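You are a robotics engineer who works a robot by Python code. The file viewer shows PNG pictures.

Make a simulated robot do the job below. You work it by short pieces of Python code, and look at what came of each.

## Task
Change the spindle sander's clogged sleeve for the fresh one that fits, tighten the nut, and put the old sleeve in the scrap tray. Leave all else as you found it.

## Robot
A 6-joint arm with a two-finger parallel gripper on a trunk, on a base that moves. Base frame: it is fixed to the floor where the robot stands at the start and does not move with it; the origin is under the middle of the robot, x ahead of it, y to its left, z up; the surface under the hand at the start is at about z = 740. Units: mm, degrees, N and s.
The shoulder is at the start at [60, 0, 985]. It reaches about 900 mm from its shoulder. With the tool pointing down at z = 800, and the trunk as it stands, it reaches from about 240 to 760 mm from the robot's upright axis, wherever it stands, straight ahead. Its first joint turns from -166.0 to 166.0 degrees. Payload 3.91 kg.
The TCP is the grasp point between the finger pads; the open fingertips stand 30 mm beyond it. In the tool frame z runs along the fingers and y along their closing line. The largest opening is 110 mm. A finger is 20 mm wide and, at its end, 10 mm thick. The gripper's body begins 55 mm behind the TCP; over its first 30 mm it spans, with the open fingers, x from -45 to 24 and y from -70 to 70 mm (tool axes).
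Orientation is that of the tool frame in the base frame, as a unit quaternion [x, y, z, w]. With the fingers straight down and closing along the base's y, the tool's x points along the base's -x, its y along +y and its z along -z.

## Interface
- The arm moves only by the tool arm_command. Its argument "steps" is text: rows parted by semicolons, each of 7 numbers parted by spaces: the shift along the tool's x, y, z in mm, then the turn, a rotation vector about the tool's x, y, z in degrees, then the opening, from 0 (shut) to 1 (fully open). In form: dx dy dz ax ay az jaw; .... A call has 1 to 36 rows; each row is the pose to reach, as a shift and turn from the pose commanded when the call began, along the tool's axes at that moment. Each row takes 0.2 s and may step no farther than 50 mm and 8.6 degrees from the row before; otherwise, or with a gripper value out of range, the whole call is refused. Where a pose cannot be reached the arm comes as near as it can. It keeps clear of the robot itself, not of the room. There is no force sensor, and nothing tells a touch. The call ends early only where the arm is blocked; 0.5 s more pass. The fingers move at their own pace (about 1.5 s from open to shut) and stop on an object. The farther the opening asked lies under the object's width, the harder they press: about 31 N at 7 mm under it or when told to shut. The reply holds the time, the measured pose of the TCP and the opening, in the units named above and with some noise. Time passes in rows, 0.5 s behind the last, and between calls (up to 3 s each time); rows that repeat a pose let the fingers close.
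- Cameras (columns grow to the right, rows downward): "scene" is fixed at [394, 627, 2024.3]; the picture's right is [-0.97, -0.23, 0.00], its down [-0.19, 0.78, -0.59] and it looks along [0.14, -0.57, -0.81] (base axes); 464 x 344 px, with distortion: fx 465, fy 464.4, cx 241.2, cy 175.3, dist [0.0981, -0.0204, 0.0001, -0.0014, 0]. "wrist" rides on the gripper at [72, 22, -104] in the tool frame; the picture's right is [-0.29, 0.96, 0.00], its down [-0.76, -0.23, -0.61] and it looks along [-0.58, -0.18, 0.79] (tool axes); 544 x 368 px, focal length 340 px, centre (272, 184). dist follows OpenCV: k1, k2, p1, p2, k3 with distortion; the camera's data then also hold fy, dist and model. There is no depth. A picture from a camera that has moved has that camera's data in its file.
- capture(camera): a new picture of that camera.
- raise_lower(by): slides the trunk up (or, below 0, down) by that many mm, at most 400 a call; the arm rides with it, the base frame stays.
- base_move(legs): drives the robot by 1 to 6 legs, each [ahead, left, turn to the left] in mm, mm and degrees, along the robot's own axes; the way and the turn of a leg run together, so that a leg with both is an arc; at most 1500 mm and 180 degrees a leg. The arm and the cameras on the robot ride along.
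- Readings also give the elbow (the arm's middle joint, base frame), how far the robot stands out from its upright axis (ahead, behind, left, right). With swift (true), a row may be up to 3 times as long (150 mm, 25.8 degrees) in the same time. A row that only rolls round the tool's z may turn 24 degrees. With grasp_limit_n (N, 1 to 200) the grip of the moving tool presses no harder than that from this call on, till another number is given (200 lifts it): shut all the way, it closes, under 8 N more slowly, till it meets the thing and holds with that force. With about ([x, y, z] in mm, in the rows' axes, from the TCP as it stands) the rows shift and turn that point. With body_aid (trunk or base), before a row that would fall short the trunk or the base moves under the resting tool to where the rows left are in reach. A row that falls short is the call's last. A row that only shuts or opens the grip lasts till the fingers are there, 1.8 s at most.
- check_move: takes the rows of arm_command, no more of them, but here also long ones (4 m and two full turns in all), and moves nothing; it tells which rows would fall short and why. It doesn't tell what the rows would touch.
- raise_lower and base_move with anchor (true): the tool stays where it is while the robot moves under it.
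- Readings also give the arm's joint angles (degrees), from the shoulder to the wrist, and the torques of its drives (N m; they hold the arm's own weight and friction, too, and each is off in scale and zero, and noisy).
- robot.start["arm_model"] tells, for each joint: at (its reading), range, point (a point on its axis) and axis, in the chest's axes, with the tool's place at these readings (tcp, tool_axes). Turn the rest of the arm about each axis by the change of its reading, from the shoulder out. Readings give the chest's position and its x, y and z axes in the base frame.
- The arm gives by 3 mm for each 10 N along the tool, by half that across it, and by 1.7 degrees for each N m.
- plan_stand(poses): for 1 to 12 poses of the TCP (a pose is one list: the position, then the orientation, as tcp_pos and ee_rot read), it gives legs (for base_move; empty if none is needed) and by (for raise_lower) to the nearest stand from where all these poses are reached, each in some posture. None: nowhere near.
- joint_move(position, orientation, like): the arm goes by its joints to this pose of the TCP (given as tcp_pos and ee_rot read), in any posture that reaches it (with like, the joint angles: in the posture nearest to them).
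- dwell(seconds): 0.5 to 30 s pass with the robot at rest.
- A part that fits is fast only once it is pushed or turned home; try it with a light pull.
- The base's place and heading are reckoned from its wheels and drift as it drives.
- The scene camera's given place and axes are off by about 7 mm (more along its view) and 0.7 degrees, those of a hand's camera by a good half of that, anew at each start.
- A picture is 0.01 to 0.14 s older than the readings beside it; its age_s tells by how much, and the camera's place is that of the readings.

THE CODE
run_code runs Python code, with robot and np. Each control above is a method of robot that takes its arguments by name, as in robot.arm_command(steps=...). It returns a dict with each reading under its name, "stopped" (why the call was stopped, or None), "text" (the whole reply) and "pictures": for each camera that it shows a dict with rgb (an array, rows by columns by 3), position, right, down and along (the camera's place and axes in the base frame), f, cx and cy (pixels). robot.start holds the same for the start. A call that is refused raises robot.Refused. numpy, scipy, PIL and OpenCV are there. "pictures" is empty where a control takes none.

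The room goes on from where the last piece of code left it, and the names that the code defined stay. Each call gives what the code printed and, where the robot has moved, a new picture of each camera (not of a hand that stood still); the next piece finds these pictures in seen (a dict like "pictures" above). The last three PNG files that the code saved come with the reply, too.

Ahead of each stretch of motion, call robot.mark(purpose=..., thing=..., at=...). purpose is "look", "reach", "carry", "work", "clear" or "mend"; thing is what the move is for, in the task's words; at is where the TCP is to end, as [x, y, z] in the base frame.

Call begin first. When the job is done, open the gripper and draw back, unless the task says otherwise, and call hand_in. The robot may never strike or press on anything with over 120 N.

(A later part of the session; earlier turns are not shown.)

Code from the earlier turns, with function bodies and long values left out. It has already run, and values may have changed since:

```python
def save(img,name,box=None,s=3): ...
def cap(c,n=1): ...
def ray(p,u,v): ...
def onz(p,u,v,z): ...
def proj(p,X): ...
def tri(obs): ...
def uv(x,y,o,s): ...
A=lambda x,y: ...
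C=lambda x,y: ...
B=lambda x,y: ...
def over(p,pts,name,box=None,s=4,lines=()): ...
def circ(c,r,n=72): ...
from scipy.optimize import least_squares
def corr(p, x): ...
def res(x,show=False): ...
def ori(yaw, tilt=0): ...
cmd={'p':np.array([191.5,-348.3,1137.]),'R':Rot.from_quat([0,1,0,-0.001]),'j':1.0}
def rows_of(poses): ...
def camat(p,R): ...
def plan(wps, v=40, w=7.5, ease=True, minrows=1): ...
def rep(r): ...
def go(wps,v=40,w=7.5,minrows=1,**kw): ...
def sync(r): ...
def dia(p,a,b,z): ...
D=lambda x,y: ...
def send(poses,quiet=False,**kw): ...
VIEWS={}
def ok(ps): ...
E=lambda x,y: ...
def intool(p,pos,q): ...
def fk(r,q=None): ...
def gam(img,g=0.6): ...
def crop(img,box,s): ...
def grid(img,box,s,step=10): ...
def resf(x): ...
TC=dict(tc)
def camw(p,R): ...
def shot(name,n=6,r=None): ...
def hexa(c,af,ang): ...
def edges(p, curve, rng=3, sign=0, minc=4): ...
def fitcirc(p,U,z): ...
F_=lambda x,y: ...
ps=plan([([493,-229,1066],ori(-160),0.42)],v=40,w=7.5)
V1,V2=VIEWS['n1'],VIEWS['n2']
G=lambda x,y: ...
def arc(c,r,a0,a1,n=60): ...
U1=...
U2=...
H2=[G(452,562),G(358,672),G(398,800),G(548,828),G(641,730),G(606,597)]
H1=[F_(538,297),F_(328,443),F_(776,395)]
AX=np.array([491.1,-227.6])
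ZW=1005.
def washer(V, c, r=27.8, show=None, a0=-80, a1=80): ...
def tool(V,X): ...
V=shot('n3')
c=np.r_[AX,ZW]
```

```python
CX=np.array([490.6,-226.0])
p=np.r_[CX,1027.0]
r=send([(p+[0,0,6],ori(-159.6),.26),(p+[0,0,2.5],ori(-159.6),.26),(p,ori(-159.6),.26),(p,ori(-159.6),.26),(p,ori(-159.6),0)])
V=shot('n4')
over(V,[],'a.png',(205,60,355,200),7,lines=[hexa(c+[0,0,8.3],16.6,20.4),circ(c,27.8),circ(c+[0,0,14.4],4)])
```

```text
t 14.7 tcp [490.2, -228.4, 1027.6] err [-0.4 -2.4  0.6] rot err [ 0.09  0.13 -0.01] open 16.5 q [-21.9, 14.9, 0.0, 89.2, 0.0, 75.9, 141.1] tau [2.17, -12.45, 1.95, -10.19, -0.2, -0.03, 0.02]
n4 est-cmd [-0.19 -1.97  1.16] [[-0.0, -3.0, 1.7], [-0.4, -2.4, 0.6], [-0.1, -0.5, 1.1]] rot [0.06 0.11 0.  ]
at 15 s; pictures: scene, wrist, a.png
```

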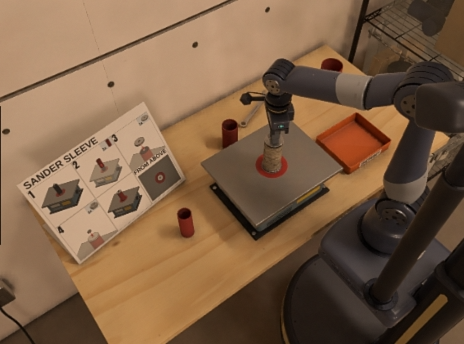

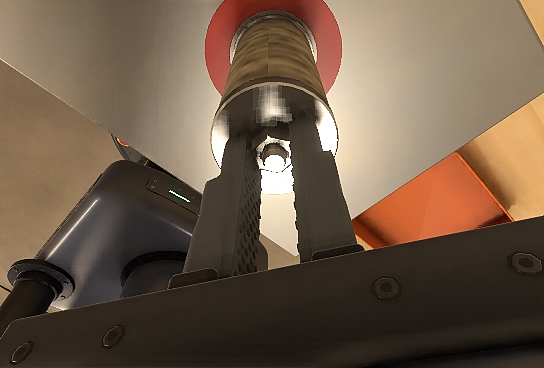

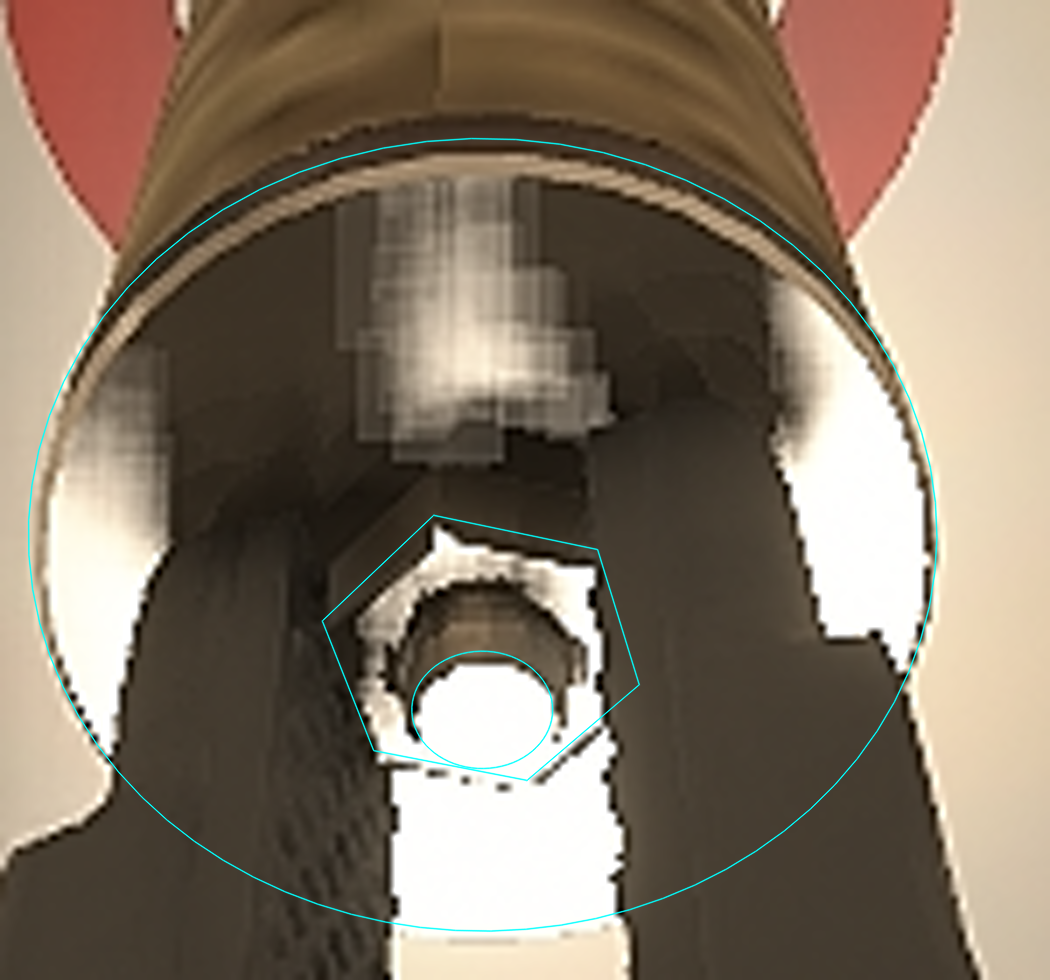

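```python
robot.mark(purpose='work',thing='nut',at=p.tolist())
r=send([(p,ori(-159.6+a),0) for a in (4,9,14)])
V=shot('n5')
over(V,[],'a.png',(205,60,355,200),7,lines=[hexa(c+[0,0,8.3],16.6,20.4),circ(c,27.8),circ(c+[0,0,14.4],4)])
```

```text
t 15.7 tcp [490.2, -228.5, 1027.7] err [-0.4 -2.5  0.7] rot err [-0.07  0.22  0.26] open 15.8 q [-21.8, 15.0, 0.0, 89.1, 0.1, 76.0, 126.8] tau [2.68, -12.98, 2.01, -9.84, -0.53, 0.11, 0.03]
n5 est-cmd [ 0.21 -2.24  1.13] [[0.9, -3.5, 1.6], [-0.4, -2.5, 0.7], [0.1, -0.8, 1.0]] rot [0.04 0.13 0.25]
at 16 s; pictures: scene, wrist, a.png
```

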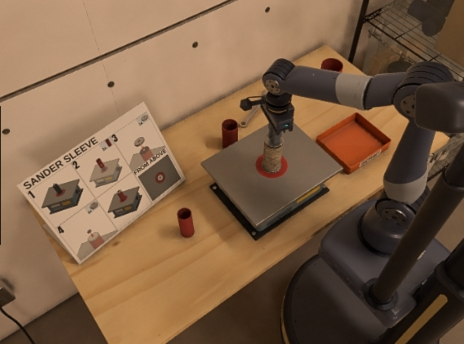

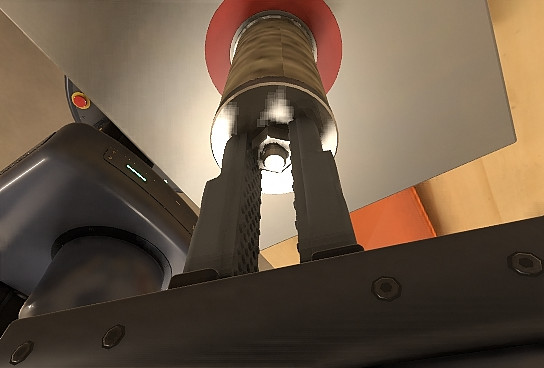

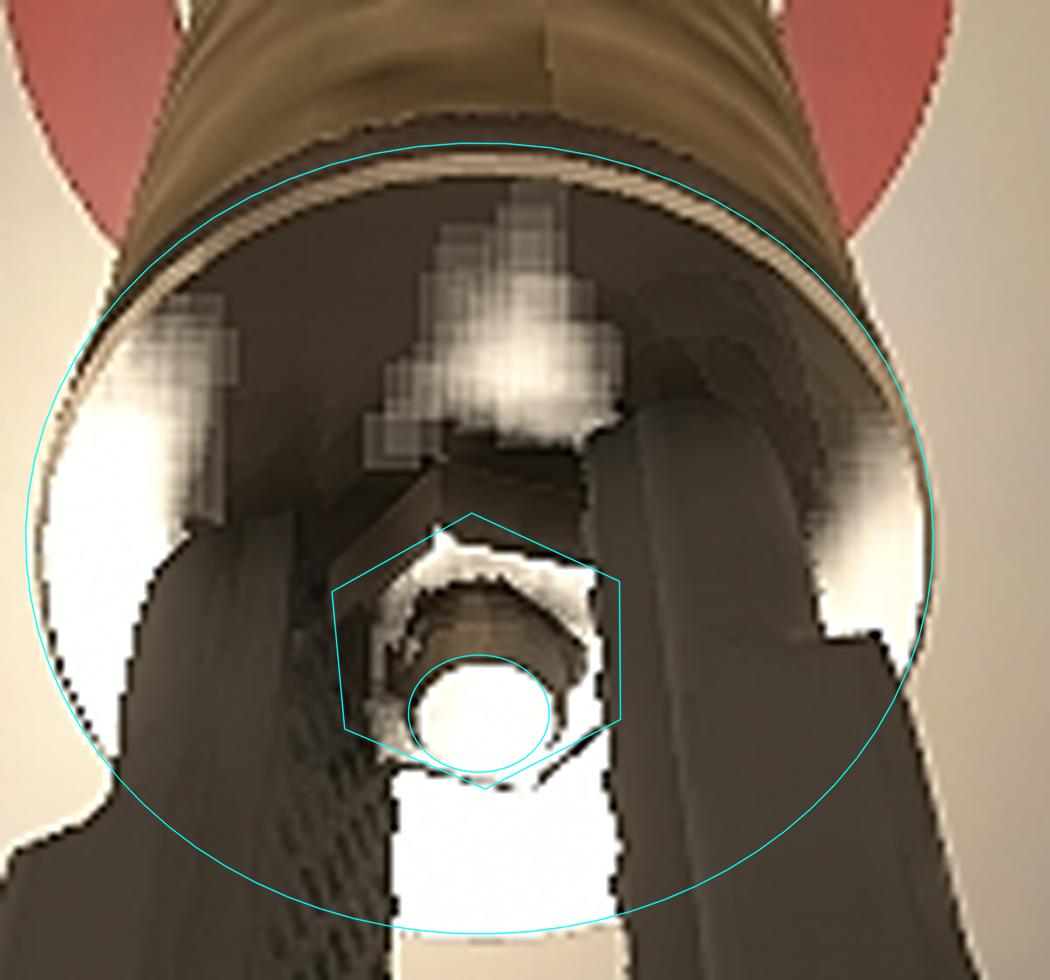

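```python
def rolls(p,a0,a1,j,step=23):
    n=int(np.ceil(abs(a1-a0)/step+0.6)); 
    inc=np.ones(n); 
    if n>3: inc[0]=inc[-1]=0.7
    t=np.cumsum(inc)/inc.sum()
    return [(np.array(p,float),ori(a0+(a1-a0)*x),j) for x in t]
def rows_of(poses):
    Ri=cmd['R'].inv(); out=[]; prev=np.zeros(3)
    for p,R,j in poses:
        v=np.degrees((Ri*R).as_rotvec()); a=np.linalg.norm(v)
        if a>1e-6:
            c_=[v/a*(a+360*k) for k in(-1,0,1)]; v=min(c_,key=lambda x:np.linalg.norm(x-prev))
        prev=v
        out.append(' '.join('%.3f'%x for x in [*Ri.apply(np.array(p)-cmd['p']),*v,j]))
    return '; '.join(out)
ps=rolls(p,-145.6,140.4,0); print(rows_of(ps))
if ok(ps):
    r=send(ps); V=shot('n6')
    over(V,[],'a.png',(205,60,355,200),7,lines=[hexa(c+[0,0,8.3],16.6,20.4),circ(c,27.8),circ(c+[0,0,14.4],4)])
```

```text
0.000 0.000 0.000 0.000 0.000 -14.940 0.000; 0.000 0.000 0.000 0.000 0.000 -36.284 0.000; 0.000 0.000 0.000 0.000 0.000 -57.627 0.000; 0.000 0.000 0.000 0.000 0.000 -78.970 0.000; 0.000 0.000 0.000 0.000 0.000 -100.313 0.000; 0.000 0.000 0.000 0.000 0.000 -121.657 0.000; 0.000 0.000 0.000 0.000 0.000 -143.000 0.000; 0.000 0.000 0.000 0.000 0.000 -164.343 0.000; 0.000 0.000 0.000 0.000 0.000 -185.687 0.000; 0.000 0.000 0.000 0.000 0.000 -207.030 0.000; 0.000 0.000 0.000 0.000 0.000 -228.373 0.000; 0.000 0.000 0.000 0.000 0.000 -249.716 0.000; 0.000 0.000 0.000 0.000 0.000 -271.060 0.000; 0.000 0.000 0.000 0.000 0.000 -286.000 0.000
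t 18.8 tcp [490.6, -227.4, 1027.9] err [ 0.  -1.4  0.9] rot err [-0.04 -0.11  0.19] open 15.8 q [-22.0, 14.8, 0.0, 89.2, 0.0, 76.0, -159.0] tau [1.53, -12.19, 2.13, -7.83, -0.06, 0.28, 0.05]
n6 est-cmd [-0.07 -1.56  1.98] [[0.1, -3.3, 3.1], [0.0, -1.4, 0.9], [-0.3, 0.0, 1.9]] rot [-0.04 -0.03  0.2 ]
at 19 s; pictures: scene, wrist, a.png
```

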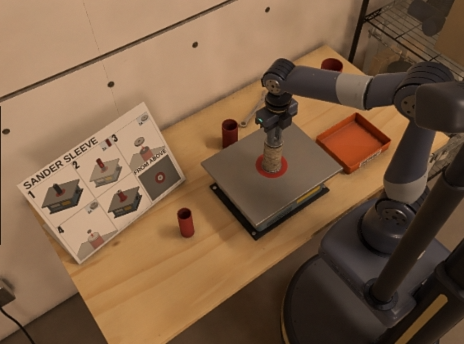

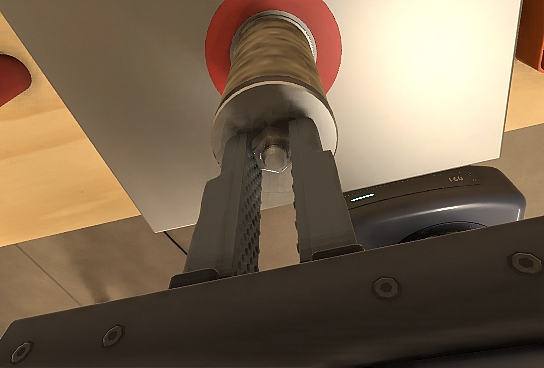

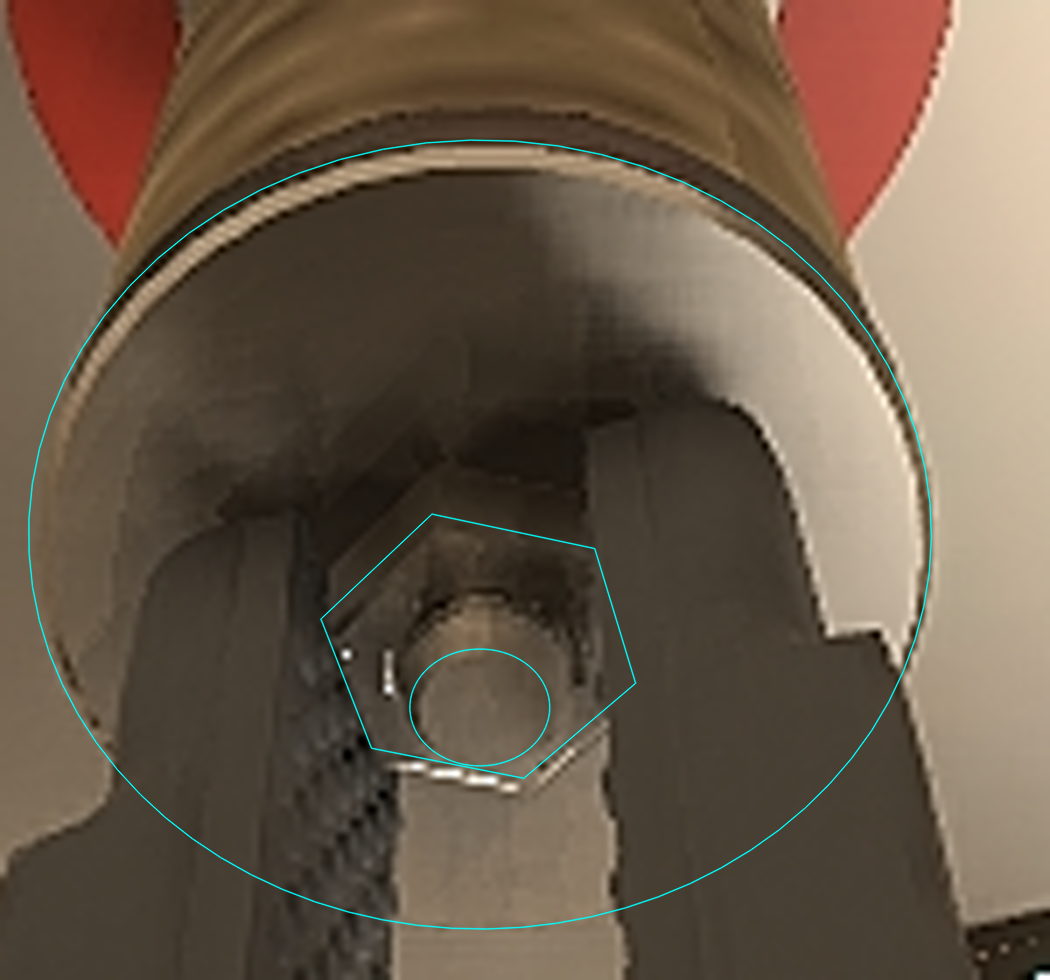

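```python
A0,A1=-159.6,140.4; JO=0.25
def helix(z0,z1,a0,a1,j,xy=None):
    xy=CX if xy is None else xy
    ps=rolls([0,0,0],a0,a1,j); n=len(ps)
    inc=np.ones(n); 
    if n>3: inc[0]=inc[-1]=0.7
    t=np.cumsum(inc)/inc.sum()
    return [(np.r_[xy,z0+(z1-z0)*x],q[1],j) for x,q in zip(t,ps)]
def wfit(V,guess=None,r=27.3):
    # washer's top rim in the tool frame, from its silhouette left and right and its near edge
    tcv=dict(TC); tcv['rgb']=V['rgb']
    g=np.array(guess if guess is not None else tool(V,np.r_[AX,ZW]))
    return g
def hshow(V,name='a.png'):
    save(gam(V['rgb'],0.75),name,(205,60,355,200),6)
def unscrew(z0,pull=2.0):
    ps=[(cmd['p'].copy(),cmd['R'],JO)]+helix(cmd['p'][2],z0,A1,A0,JO)+[(np.r_[CX,z0],ori(A0),JO),(np.r_[CX,z0],ori(A0),0)]+helix(z0,z0+1.25+pull,A0,A1,0)
    return ps
robot.mark(purpose='work',thing='nut',at=[*CX,1031])
ps=unscrew(1027.8); print(len(ps))
try:
    r=send(ps); V=shot('u2'); hshow(V)
except robot.Refused as ex: print('refused',ex)
```

```text
31
t 26.1 tcp [490.8, -227.7, 1028.2] err [ 0.2  -1.7  -2.85] rot err [0.22 0.28 0.34] open 15.8 q [-21.8, 15.0, 0.0, 88.8, 0.3, 76.5, -159.3] tau [2.11, -15.71, 2.12, -12.89, -0.58, -0.13, 0.07]
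u2 est-cmd [ 0.68 -1.77 -2.09] [[1.4, -3.5, -2.0], [0.2, -1.7, -2.8], [0.4, -0.1, -1.4]] rot [0.27 0.22 0.27]
at 26 s; pictures: scene, wrist, a.png
```

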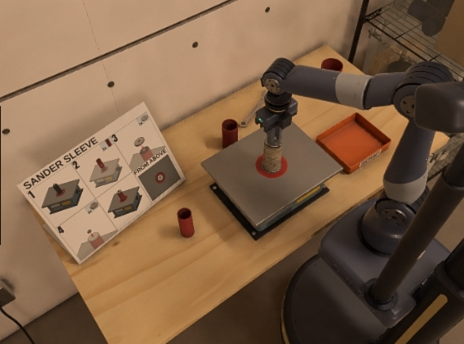

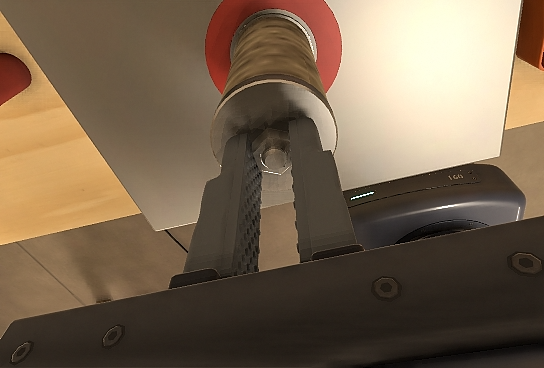

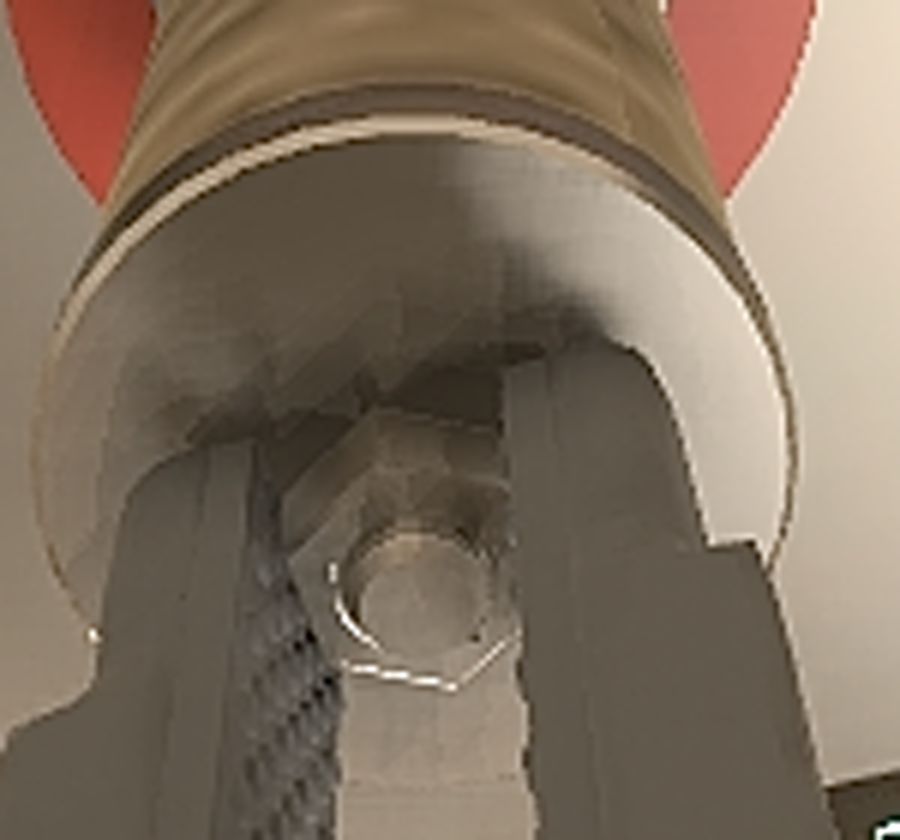

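```python
z0=1027.8; strokes=2
for k in range(2):
    z0+=1.25; strokes+=1
    r=send(unscrew(z0)); V=shot('u%d'%strokes); hshow(V,'ab'[k]+'.png')
    if r.get('early') or (V['P']-cmd['p'])[2]>-0.4 or r['joint torques'][3]>-11.4: print('maybe free'); break
```

```text
t 33.4 tcp [489.6, -225.7, 1029.9] err [-1.   0.3 -2.4] rot err [0.12 0.32 0.34] open 15.8 q [-21.8, 14.8, 0.0, 88.9, 0.2, 76.6, -159.3] tau [2.53, -17.48, 2.1, -13.33, -0.8, -0.28, 0.05]
u3 est-cmd [-0.75 -0.7  -1.62] [[-0.4, -2.2, -0.6], [-1.0, 0.3, -2.4], [-0.9, -0.2, -1.9]] rot [0.19 0.28 0.28]
t 40.7 tcp [491.4, -228.7, 1031.4] err [ 0.8  -2.7  -2.15] rot err [ 0.33  0.25 -0.02] open 15.8 q [-21.8, 14.8, 0.0, 88.6, 0.2, 76.9, -159.0] tau [2.66, -17.21, 2.1, -13.36, -0.45, 0.0, 0.06]
u4 est-cmd [ 0.29 -1.81 -2.05] [[0.3, -2.3, -2.5], [0.8, -2.7, -2.1], [-0.2, -0.5, -1.5]] rot [ 0.26  0.22 -0.03]
at 41 s; pictures: scene, wrist, a.png, b.png
```

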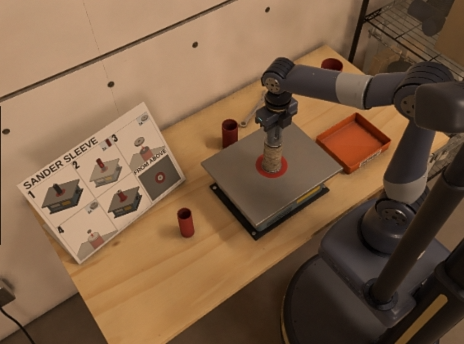

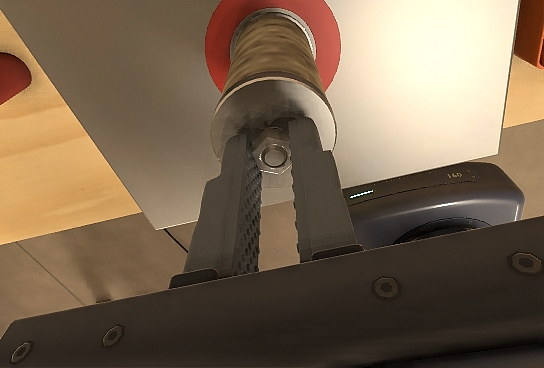

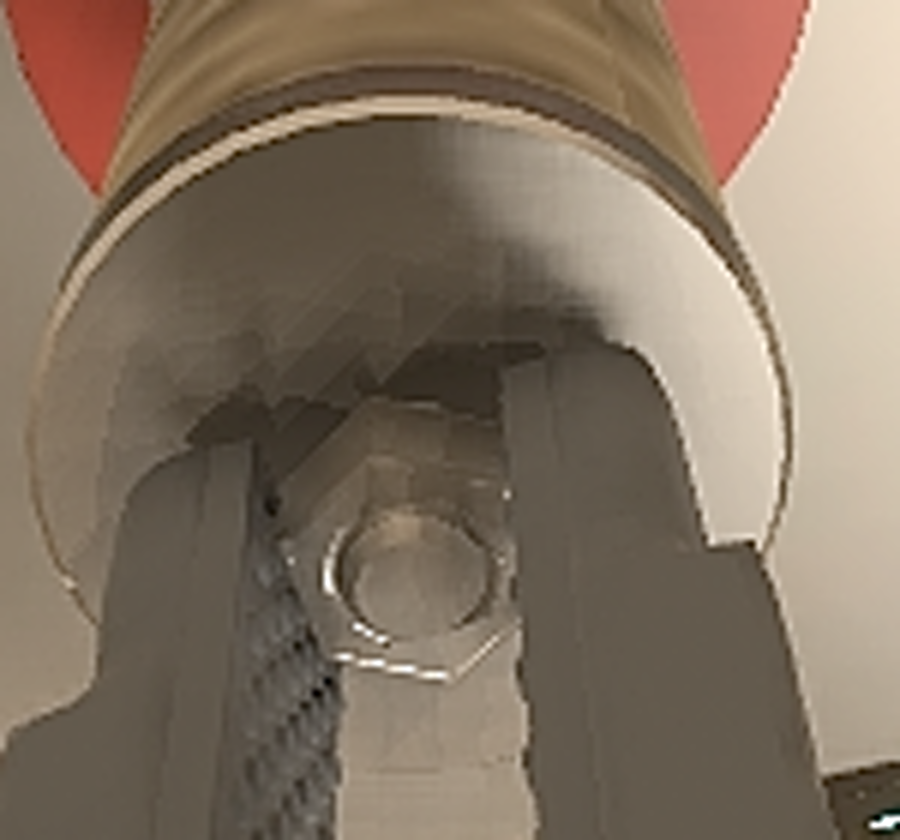

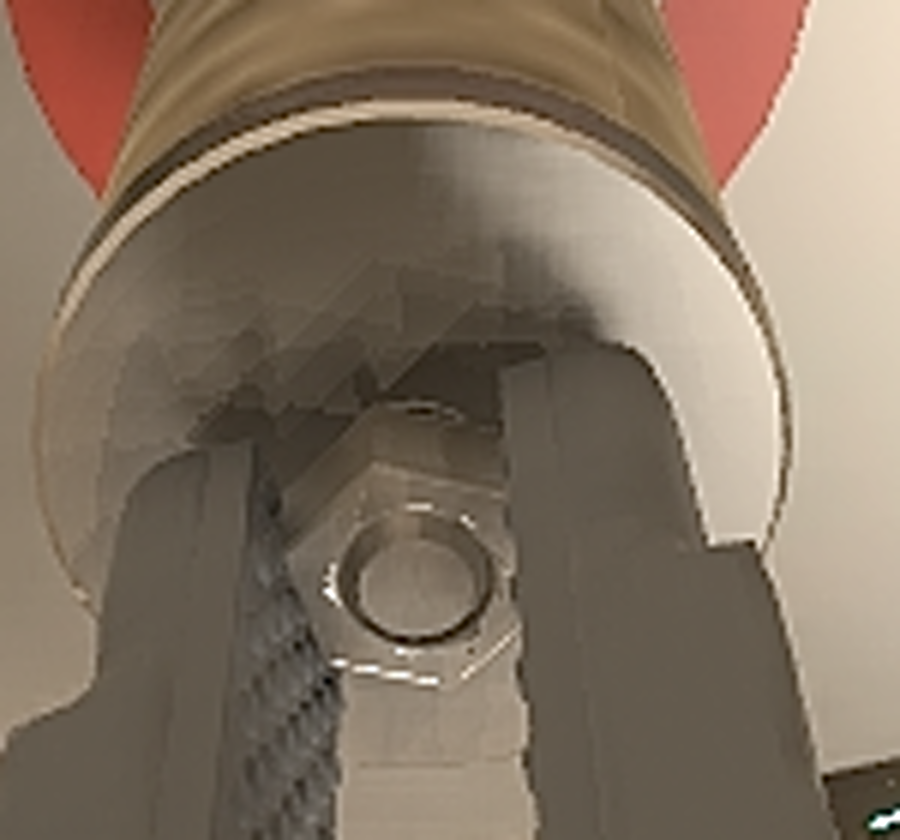

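```python
for k in range(3):
    z0+=1.25; strokes+=1
    r=send(unscrew(z0)); V=shot('u%d'%strokes); hshow(V,'abc'[k]+'.png')
    if r.get('early') or (V['P']-cmd['p'])[2]>-0.6 or r['joint torques'][3]>-11.8: print('maybe free'); break
```

```text
t 48.1 tcp [491.0, -226.9, 1035.0] err [ 0.4 -0.9  0.2] rot err [0.15 0.07 0.19] open 15.7 q [-21.9, 14.6, 0.0, 88.4, 0.1, 77.1, -159.2] tau [2.25, -13.23, 2.11, -9.8, -0.3, 0.01, 0.12]
u5 est-cmd [ 0.49 -1.73  0.17] [[1.2, -4.0, 0.4], [0.4, -0.9, 0.2], [-0.1, -0.3, -0.1]] rot [0.09 0.04 0.23]
maybe free
at 48 s; pictures: scene, wrist, a.png
```

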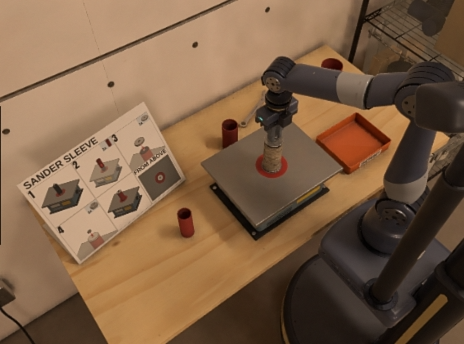

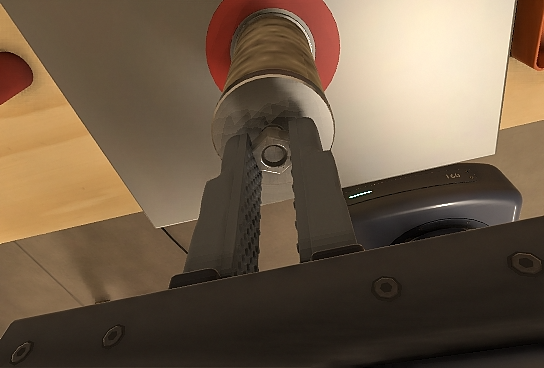

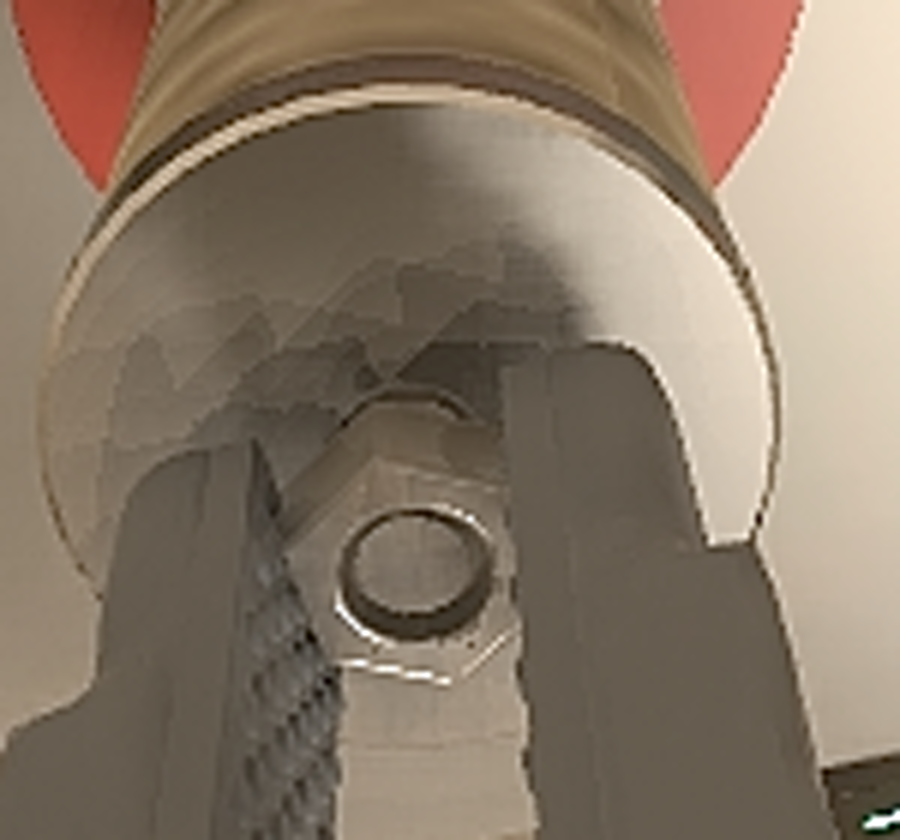

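```python
def redring(V,z=879,r=44.5):
    cv_=circ([*AX,z],r,180); U=edges(V,cv_,rng=5,minc=15)
    # keep edges that have red just inside
    c2=proj(V,[*AX,z])[0]; keep=[]
    for u in U:
        d=(u-c2)/np.linalg.norm(u-c2); a=V['rgb'][int(round(u[1]-2*d[1])),int(round(u[0]-2*d[0]))].astype(float); b=V['rgb'][int(round(u[1]+2*d[1])),int(round(u[0]+2*d[0]))].astype(float)
        if a[0]>1.7*a[1] and b[0]<1.45*b[1] and b[0]>90: keep.append(u)
    return np.array(keep)
names=['n1','n2','n3','n4','n6','u2','u5']; Us={n:redring(VIEWS[n]) for n in names}; print({n:len(Us[n]) for n in names})
def rr(x):
    return np.concatenate([[np.linalg.norm(onz(VIEWS[n],*u,x[2])[:2]-x[:2])-x[3] for u in Us[n]] for n in names])
s=least_squares(rr,[*AX,879,44.5],loss='soft_l1',f_scale=.3); print(s.x,np.median(abs(s.fun)))
for n in names: print(n,fitcirc(VIEWS[n],Us[n],s.x[2]))
V=VIEWS['u5']; tcv=dict(TC,rgb=V['rgb'])
K=lambda x,y:uv(x,y,(205,60),6)
for z in (13,14,15,16): 
    a=np.array([onz(tcv,*K(*q),z) for q in [(376,457),(288,548),(335,658),(450,683)]]); print(z,a[:,:2].round(1).tolist(),np.linalg.norm(a[0]-a[3])*.866)
```

```text
{'n1': 1, 'n2': 1, 'n3': 1, 'n4': 2, 'n6': 1, 'u2': 2, 'u5': 0}
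[ 491.16 -227.6   885.55   47.13] 0.08932956590651031
n1 (array([ 513.76, -190.64,   11.01]), np.float64(2.493666054093069e-06))
n2 (array([ 522.28, -276.78,   11.09]), np.float64(7.953571152796712e-07))
n3 (array([ 526.29, -273.75,   11.09]), np.float64(2.3243848730203354e-06))
n4 (array([ 516.48, -227.95,   39.67]), np.float64(2.1406072292506906e-07))
n6 (array([ 487.11, -280.88,   11.03]), np.float64(8.406529872218016e-08))
u2 (array([ 477.75, -272.72,    3.22]), np.float64(9.553504458637008e-07))
code17:31: RuntimeWarning: Mean of empty slice.
  s=least_squares(lambda x:np.linalg.norm(X-x[:2],axis=1)-x[2],np.r_[X.mean(0),20],loss='soft_l1',f_scale=.15)
numpy/_core/_methods.py:144: RuntimeWarning: invalid value encountered in scalar divide
  ret = ret.dtype.type(ret / rcount)
Traceback (most recent call last):
  File "code27", line 14, in <module>
    for n in names: print(n,fitcirc(VIEWS[n],Us[n],s.x[2]))
                            ~~~~~~~^^^^^^^^^^^^^^^^^^^^^^^
  File "code17", line 31, in fitcirc
    s=least_squares(lambda x:np.linalg.norm(X-x[:2],axis=1)-x[2],np.r_[X.mean(0),20],loss='soft_l1',f_scale=.15)
ValueError: Initial guess is outside of provided bounds
at 48 s; pictures: none, as the robot has not moved
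```

```python
Us={n:redring(VIEWS[n],880,49) for n in names}; print({n:len(Us[n]) for n in names})
s=least_squares(rr,[*AX,879,49],loss='soft_l1',f_scale=.3); print(s.x,np.median(abs(s.fun)))
for n in names:
    if len(Us[n])>10: print(n,fitcirc(VIEWS[n],Us[n],s.x[2]))
V=VIEWS['u5']; tcv=dict(TC,rgb=V['rgb'])
K=lambda x,y:uv(x,y,(205,60),6)
for z in (13,14,15,16): 
    a=np.array([onz(tcv,*K(*q),z) for q in [(376,457),(288,548),(335,658),(450,683)]]); print(z,a[:,:2].round(1).tolist(),np.linalg.norm(a[0]-a[3])*.866)
over(VIEWS['n1'],[],'a.png',None,2,lines=[circ(s.x[:3],s.x[3])])
```

```text
{'n1': 77, 'n2': 64, 'n3': 73, 'n4': 73, 'n6': 78, 'u2': 78, 'u5': 76}
[ 491.17 -227.27  886.97   48.31] 0.2927780443590251
n1 (array([ 490.38, -227.92,   48.44]), np.float64(0.15489156140676386))
n2 (array([ 491.37, -227.05,   48.42]), np.float64(0.1408177904019361))
n3 (array([ 490.82, -227.39,   48.39]), np.float64(0.11303255817742297))
n4 (array([ 490.44, -227.28,   48.29]), np.float64(0.11835027512755403))
n6 (array([ 491.09, -227.43,   48.26]), np.float64(0.09963554382948914))
u2 (array([ 491.62, -227.53,   48.2 ]), np.float64(0.1061970348104353))
u5 (array([ 491.87, -227.11,   48.25]), np.float64(0.11113906135616602))
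13 [[10.1, 0.2], [5.2, -7.5], [-4.3, -7.3], [-8.7, -0.2]] 16.320132402763225
14 [[9.6, 0.0], [4.6, -7.8], [-5.0, -7.5], [-9.4, -0.4]] 16.459620713897962
15 [[9.1, -0.2], [4.0, -8.0], [-5.6, -7.8], [-10.1, -0.5]] 16.599109025032686
16 [[8.5, -0.3], [3.5, -8.3], [-6.3, -8.0], [-10.8, -0.7]] 16.738597336167413
at 48 s; pictures: a.png
```

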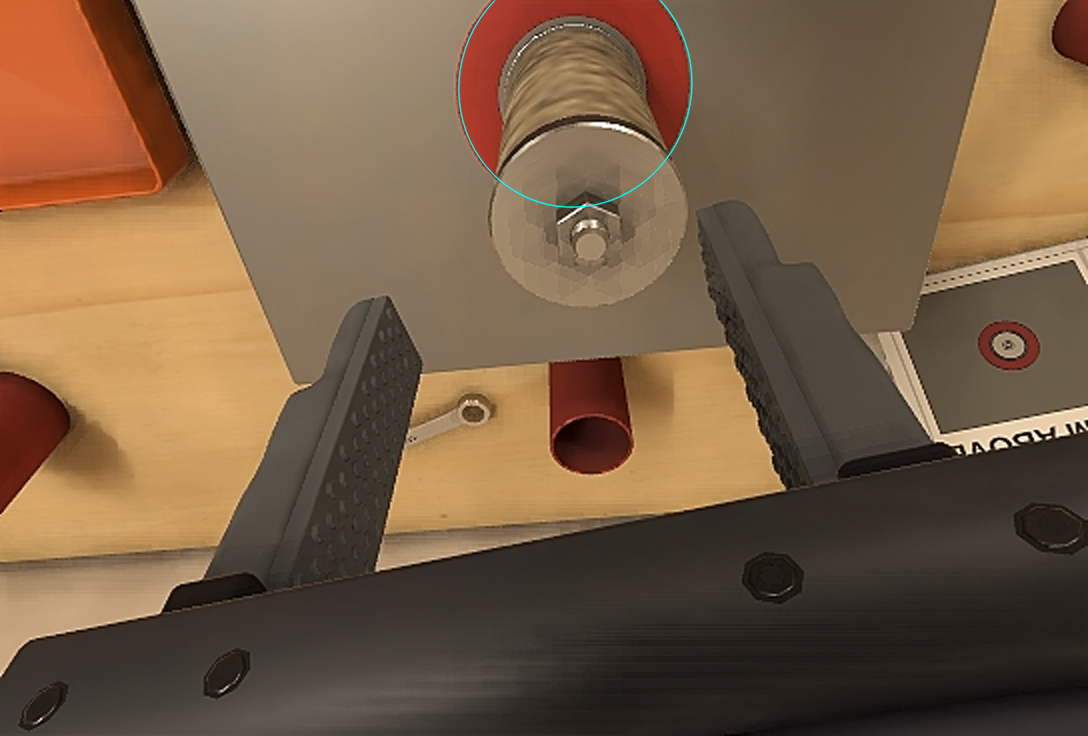

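```python
NUTXY=np.array([569.,-292.])
robot.mark(purpose='carry',thing='nut',at=[*NUTXY,907])
R_=ori(A1)
up=[(np.r_[CX,z],R_,0) for z in (1037,1041,1047)]
r=send(up)
print((np.array(r['tcp_pos'])-cmd['p']))
if r['tcp_pos'][2]>1044.5:
    ps=plan([([*(CX+[8,-7]),1056],R_,0),([*(NUTXY-[14,-12]),1035],R_,0),([*NUTXY,975],R_,0),([*NUTXY,918],R_,0)],v=32)
    ps+=[(np.r_[NUTXY,z],R_,0) for z in (912,908.5,907)]
    if ok(ps):
        r=send(ps); V=shot('nutdown'); hshow(V)
```

```text
t 48.9 tcp [490.0, -227.0, 1048.5] err [-0.6 -1.   1.5] rot err [0.15 0.07 0.08] open 15.7 q [-21.9, 14.0, 0.0, 86.8, 0.0, 79.2, -158.9] tau [1.2, -12.89, 2.15, -10.19, -0.16, 0.11, 0.11]
[-0.6 -1.   1.5]
t 51.2 tcp [569.8, -294.8, 907.0] err [ 0.8 -2.8  0. ] rot err [0.15 0.07 0.08] open 15.7 q [-17.3, 37.0, 0.0, 80.3, 0.1, 62.8, -163.6] tau [1.03, -20.88, 2.0, -9.41, -0.14, 0.04, 0.09]
nutdown est-cmd [ 0.32 -2.3   0.25] [[0.5, -2.8, 0.5], [0.8, -2.8, 0.0], [-0.4, -1.3, 0.3]] rot [0.1  0.08 0.06]
at 51 s; pictures: scene, wrist, a.png
```

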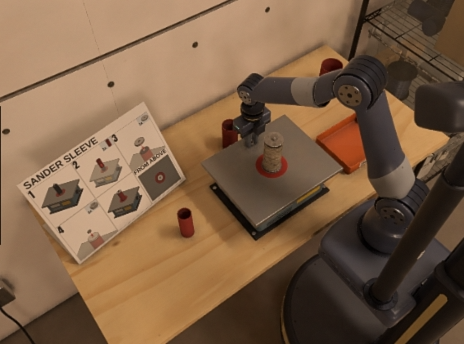

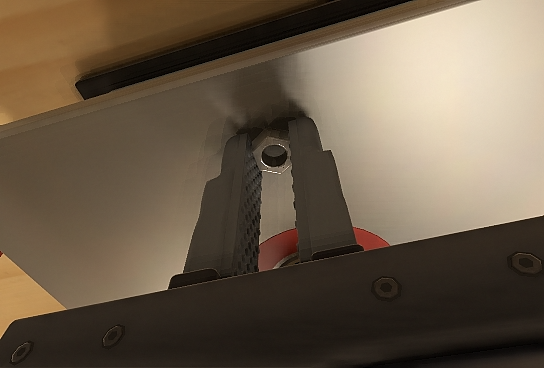

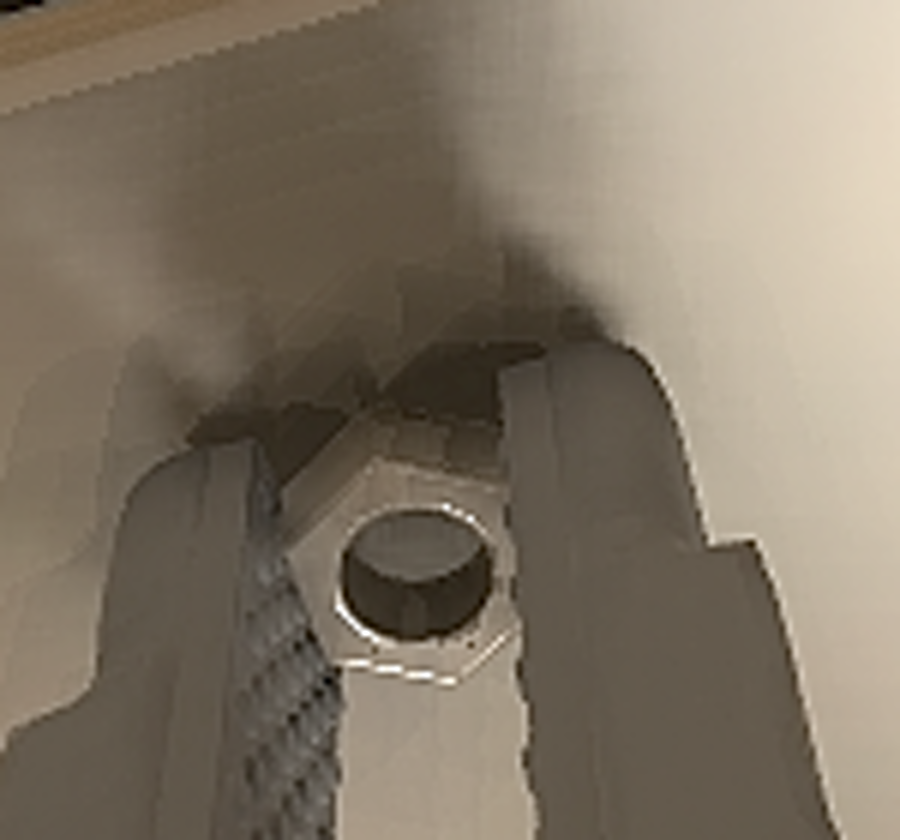

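```python
r=send([(np.r_[NUTXY,z],R_,0) for z in (905.5,904.3)]); V=shot('nutdown2'); hshow(V)
```

```text
t 51.9 tcp [570.6, -293.9, 906.2] err [ 1.6 -1.9  1.9] rot err [0.15 0.07 0.08] open 15.7 q [-17.3, 37.2, 0.0, 80.4, 0.1, 62.4, -163.6] tau [2.07, -19.55, 2.19, -8.19, -0.25, -0.02, 0.08]
nutdown2 est-cmd [ 0.49 -2.18  1.32] [[-0.1, -3.3, 1.1], [1.6, -1.9, 1.9], [-0.0, -1.4, 1.0]] rot [0.08 0.04 0.08]
at 52 s; pictures: scene, wrist, a.png
```

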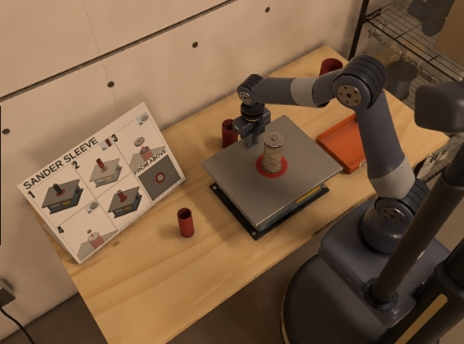

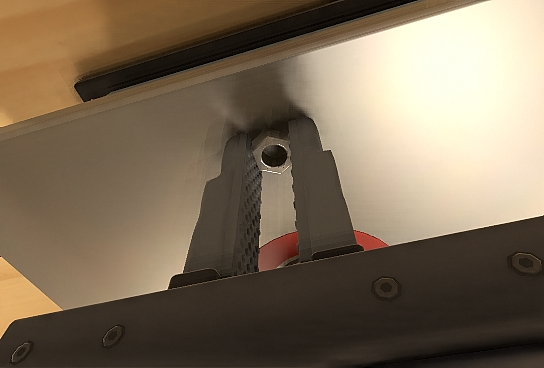

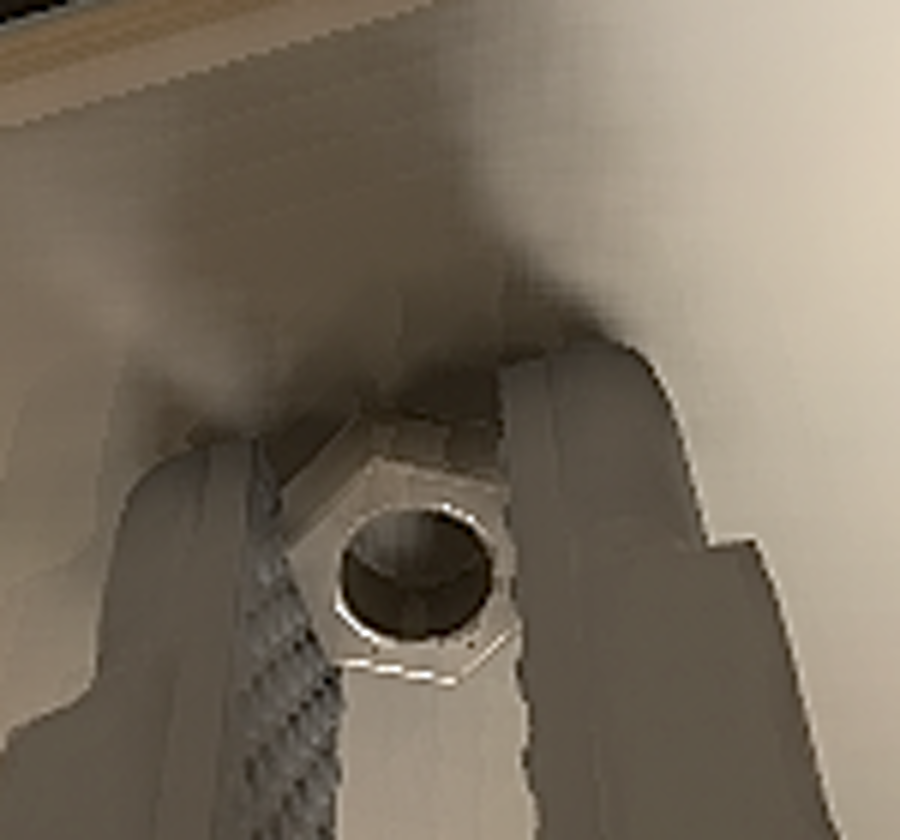

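```python
ZT=883.3
robot.mark(purpose='clear',thing='nut',at=[*NUTXY,960])
r=send([(np.r_[NUTXY,904.8],R_,0.27)],quiet=True); Vn=shot('nutrest')
robot.mark(purpose='reach',thing='washer',at=[*CX,1021])
ps=plan([([*NUTXY,965],R_,0.35),([*(NUTXY-[10,-8]),1035],ori(128),0.55),([*(CX+[18,-15]),1062],ori(106),0.64),([*CX,1036],ori(95),0.64)],v=36)
if ok(ps):
    r=send(ps); V=shot('w1')
    over(V,[],'a.png',(195,50,365,205),6,lines=[circ(c,27.5),circ(c-[0,0,6],27.5),circ(c+[0,0,14.4],4)])
    hshow(Vn,'b.png')
```

```text
nutrest est-cmd [ 0.2  -2.31  0.8 ] [[-0.3, -3.4, 0.6], [1.4, -2.0, 1.4], [-0.5, -1.5, 0.4]] rot [0.06 0.08 0.1 ]
t 55.2 tcp [489.7, -227.6, 1035.4] err [-0.9 -1.6 -0.6] rot err [-0.09  0.24  0.11] open 70.9 q [-21.9, 14.5, 0.0, 88.2, -0.1, 77.4, -113.4] tau [1.92, -14.42, 2.17, -9.63, -0.07, 0.05, 0.03]
w1 est-cmd [-0.46 -2.08  0.2 ] [[-0.1, -3.7, 0.7], [-0.9, -1.6, -0.6], [-0.4, -1.0, 0.5]] rot [-0.16  0.19 -0.02]
at 55 s; pictures: scene, wrist, a.png, b.png
```

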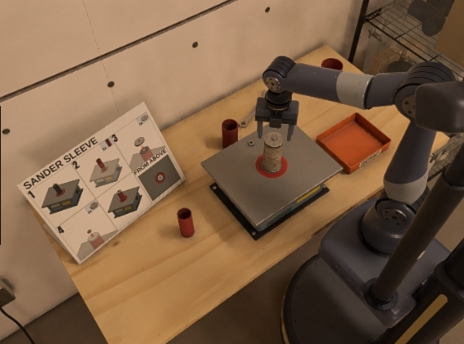

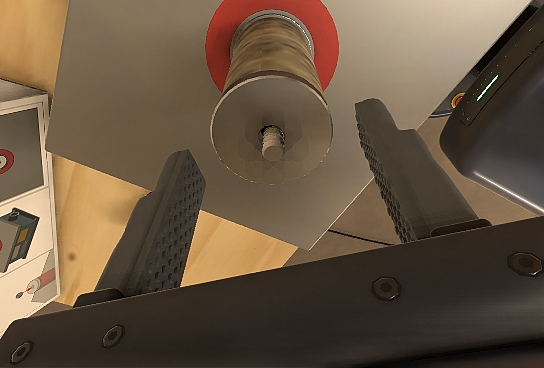

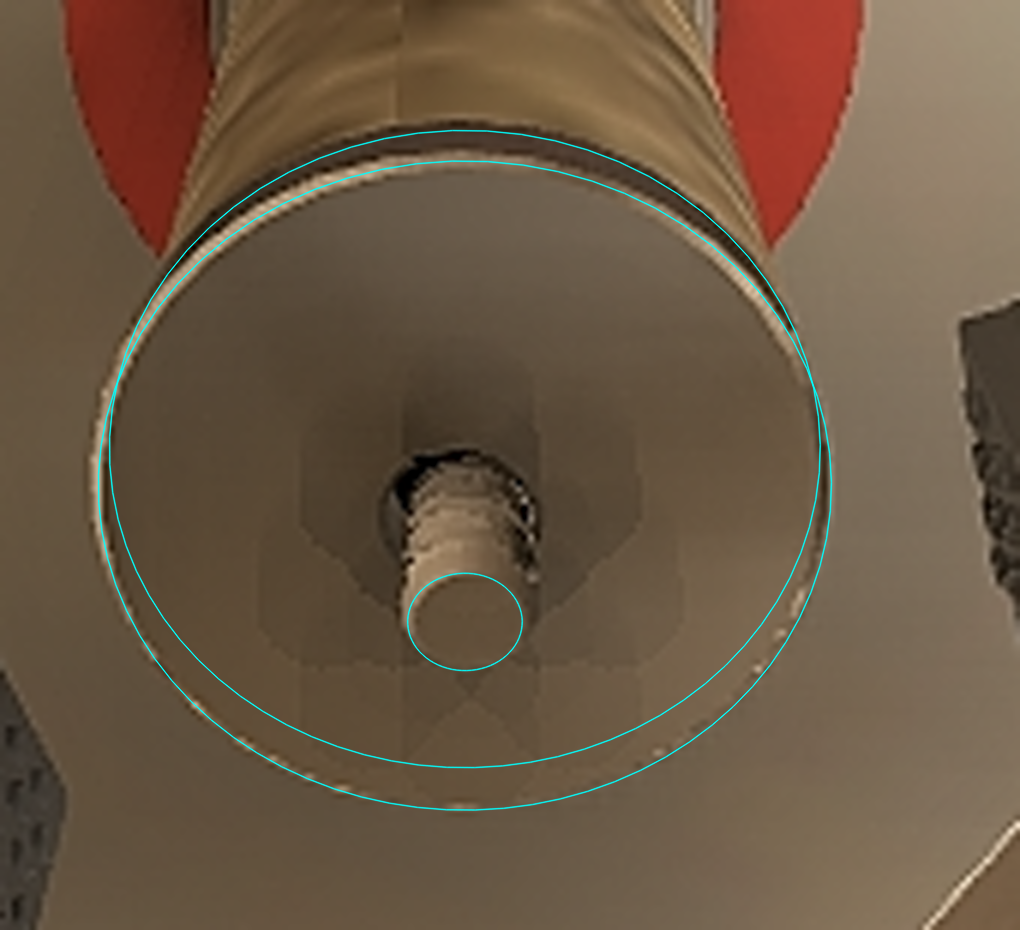

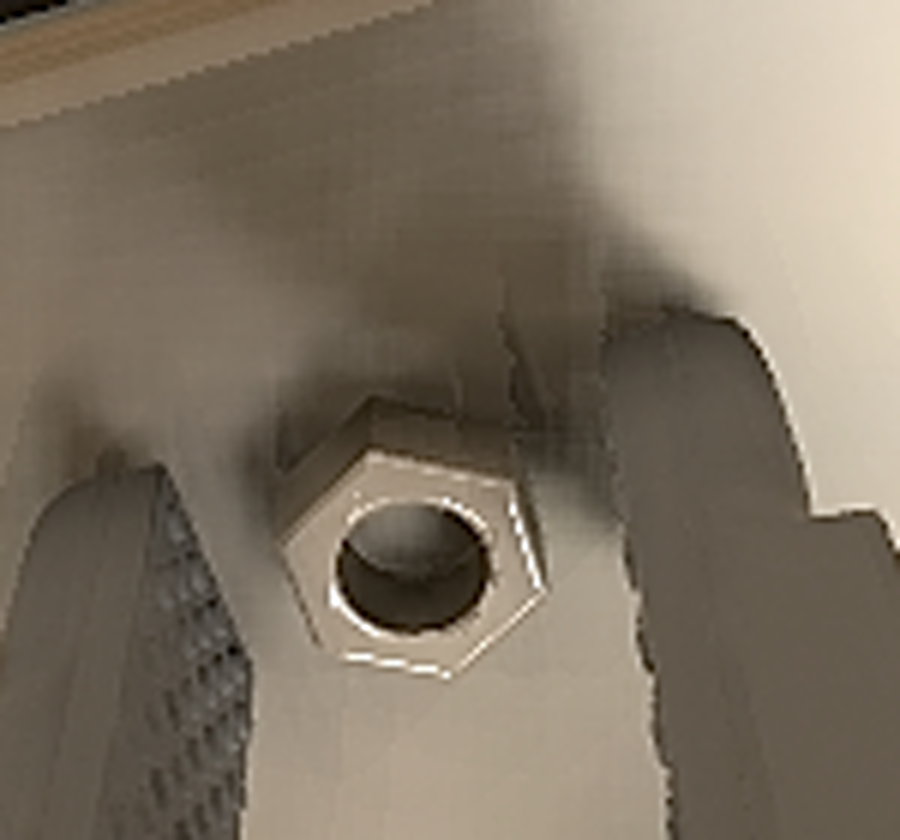

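```python
R_=ori(95); p=np.r_[CX+[.3,0],1021.3]
r=send([(p+[0,0,8],R_,.62),(p+[0,0,3],R_,.6),(p,R_,.58),(p,R_,.58),(p,R_,0)]); Vw0=shot('w2')
robot.mark(purpose='carry',thing='washer',at=[421,-308,905])
if 52<r['opening']<57:
    r=send([(p+[0,0,d],R_,0) for d in (2,6,12,20,28)]); V=shot('w3')
    save(gam(Vw0['rgb'],.75),'a.png',(190,50,370,215),6); save(gam(V['rgb'],.75),'b.png',(190,50,370,215),6)
```

```text
t 57.0 tcp [491.8, -228.2, 1022.0] err [ 0.9 -2.2  0.7] rot err [-0.08 -0.08 -0.06] open 55.1 q [-22.0, 15.2, 0.0, 90.0, 0.0, 74.7, -113.4] tau [1.49, -13.4, 2.08, -8.85, -0.17, 0.2, 0.08]
w2 est-cmd [ 0.81 -1.87  0.94] [[1.6, -3.3, 1.7], [0.9, -2.2, 0.7], [-0.1, -0.1, 0.5]] rot [-0.12 -0.06 -0.07]
t 58.5 tcp [490.0, -230.1, 1050.3] err [-0.9 -4.1  1. ] rot err [-0.08 -0.08 -0.06] open 55.1 q [-21.8, 13.8, 0.0, 86.7, -0.1, 79.5, -113.5] tau [1.14, -14.48, 2.02, -11.07, -0.18, 0.14, 0.12]
w3 est-cmd [-0.85 -3.52  0.67] [[-0.4, -4.8, 0.8], [-0.9, -4.1, 1.0], [-1.2, -1.6, 0.2]] rot [-0.14  0.02 -0.06]
at 58 s; pictures: scene, wrist, a.png, b.png
```

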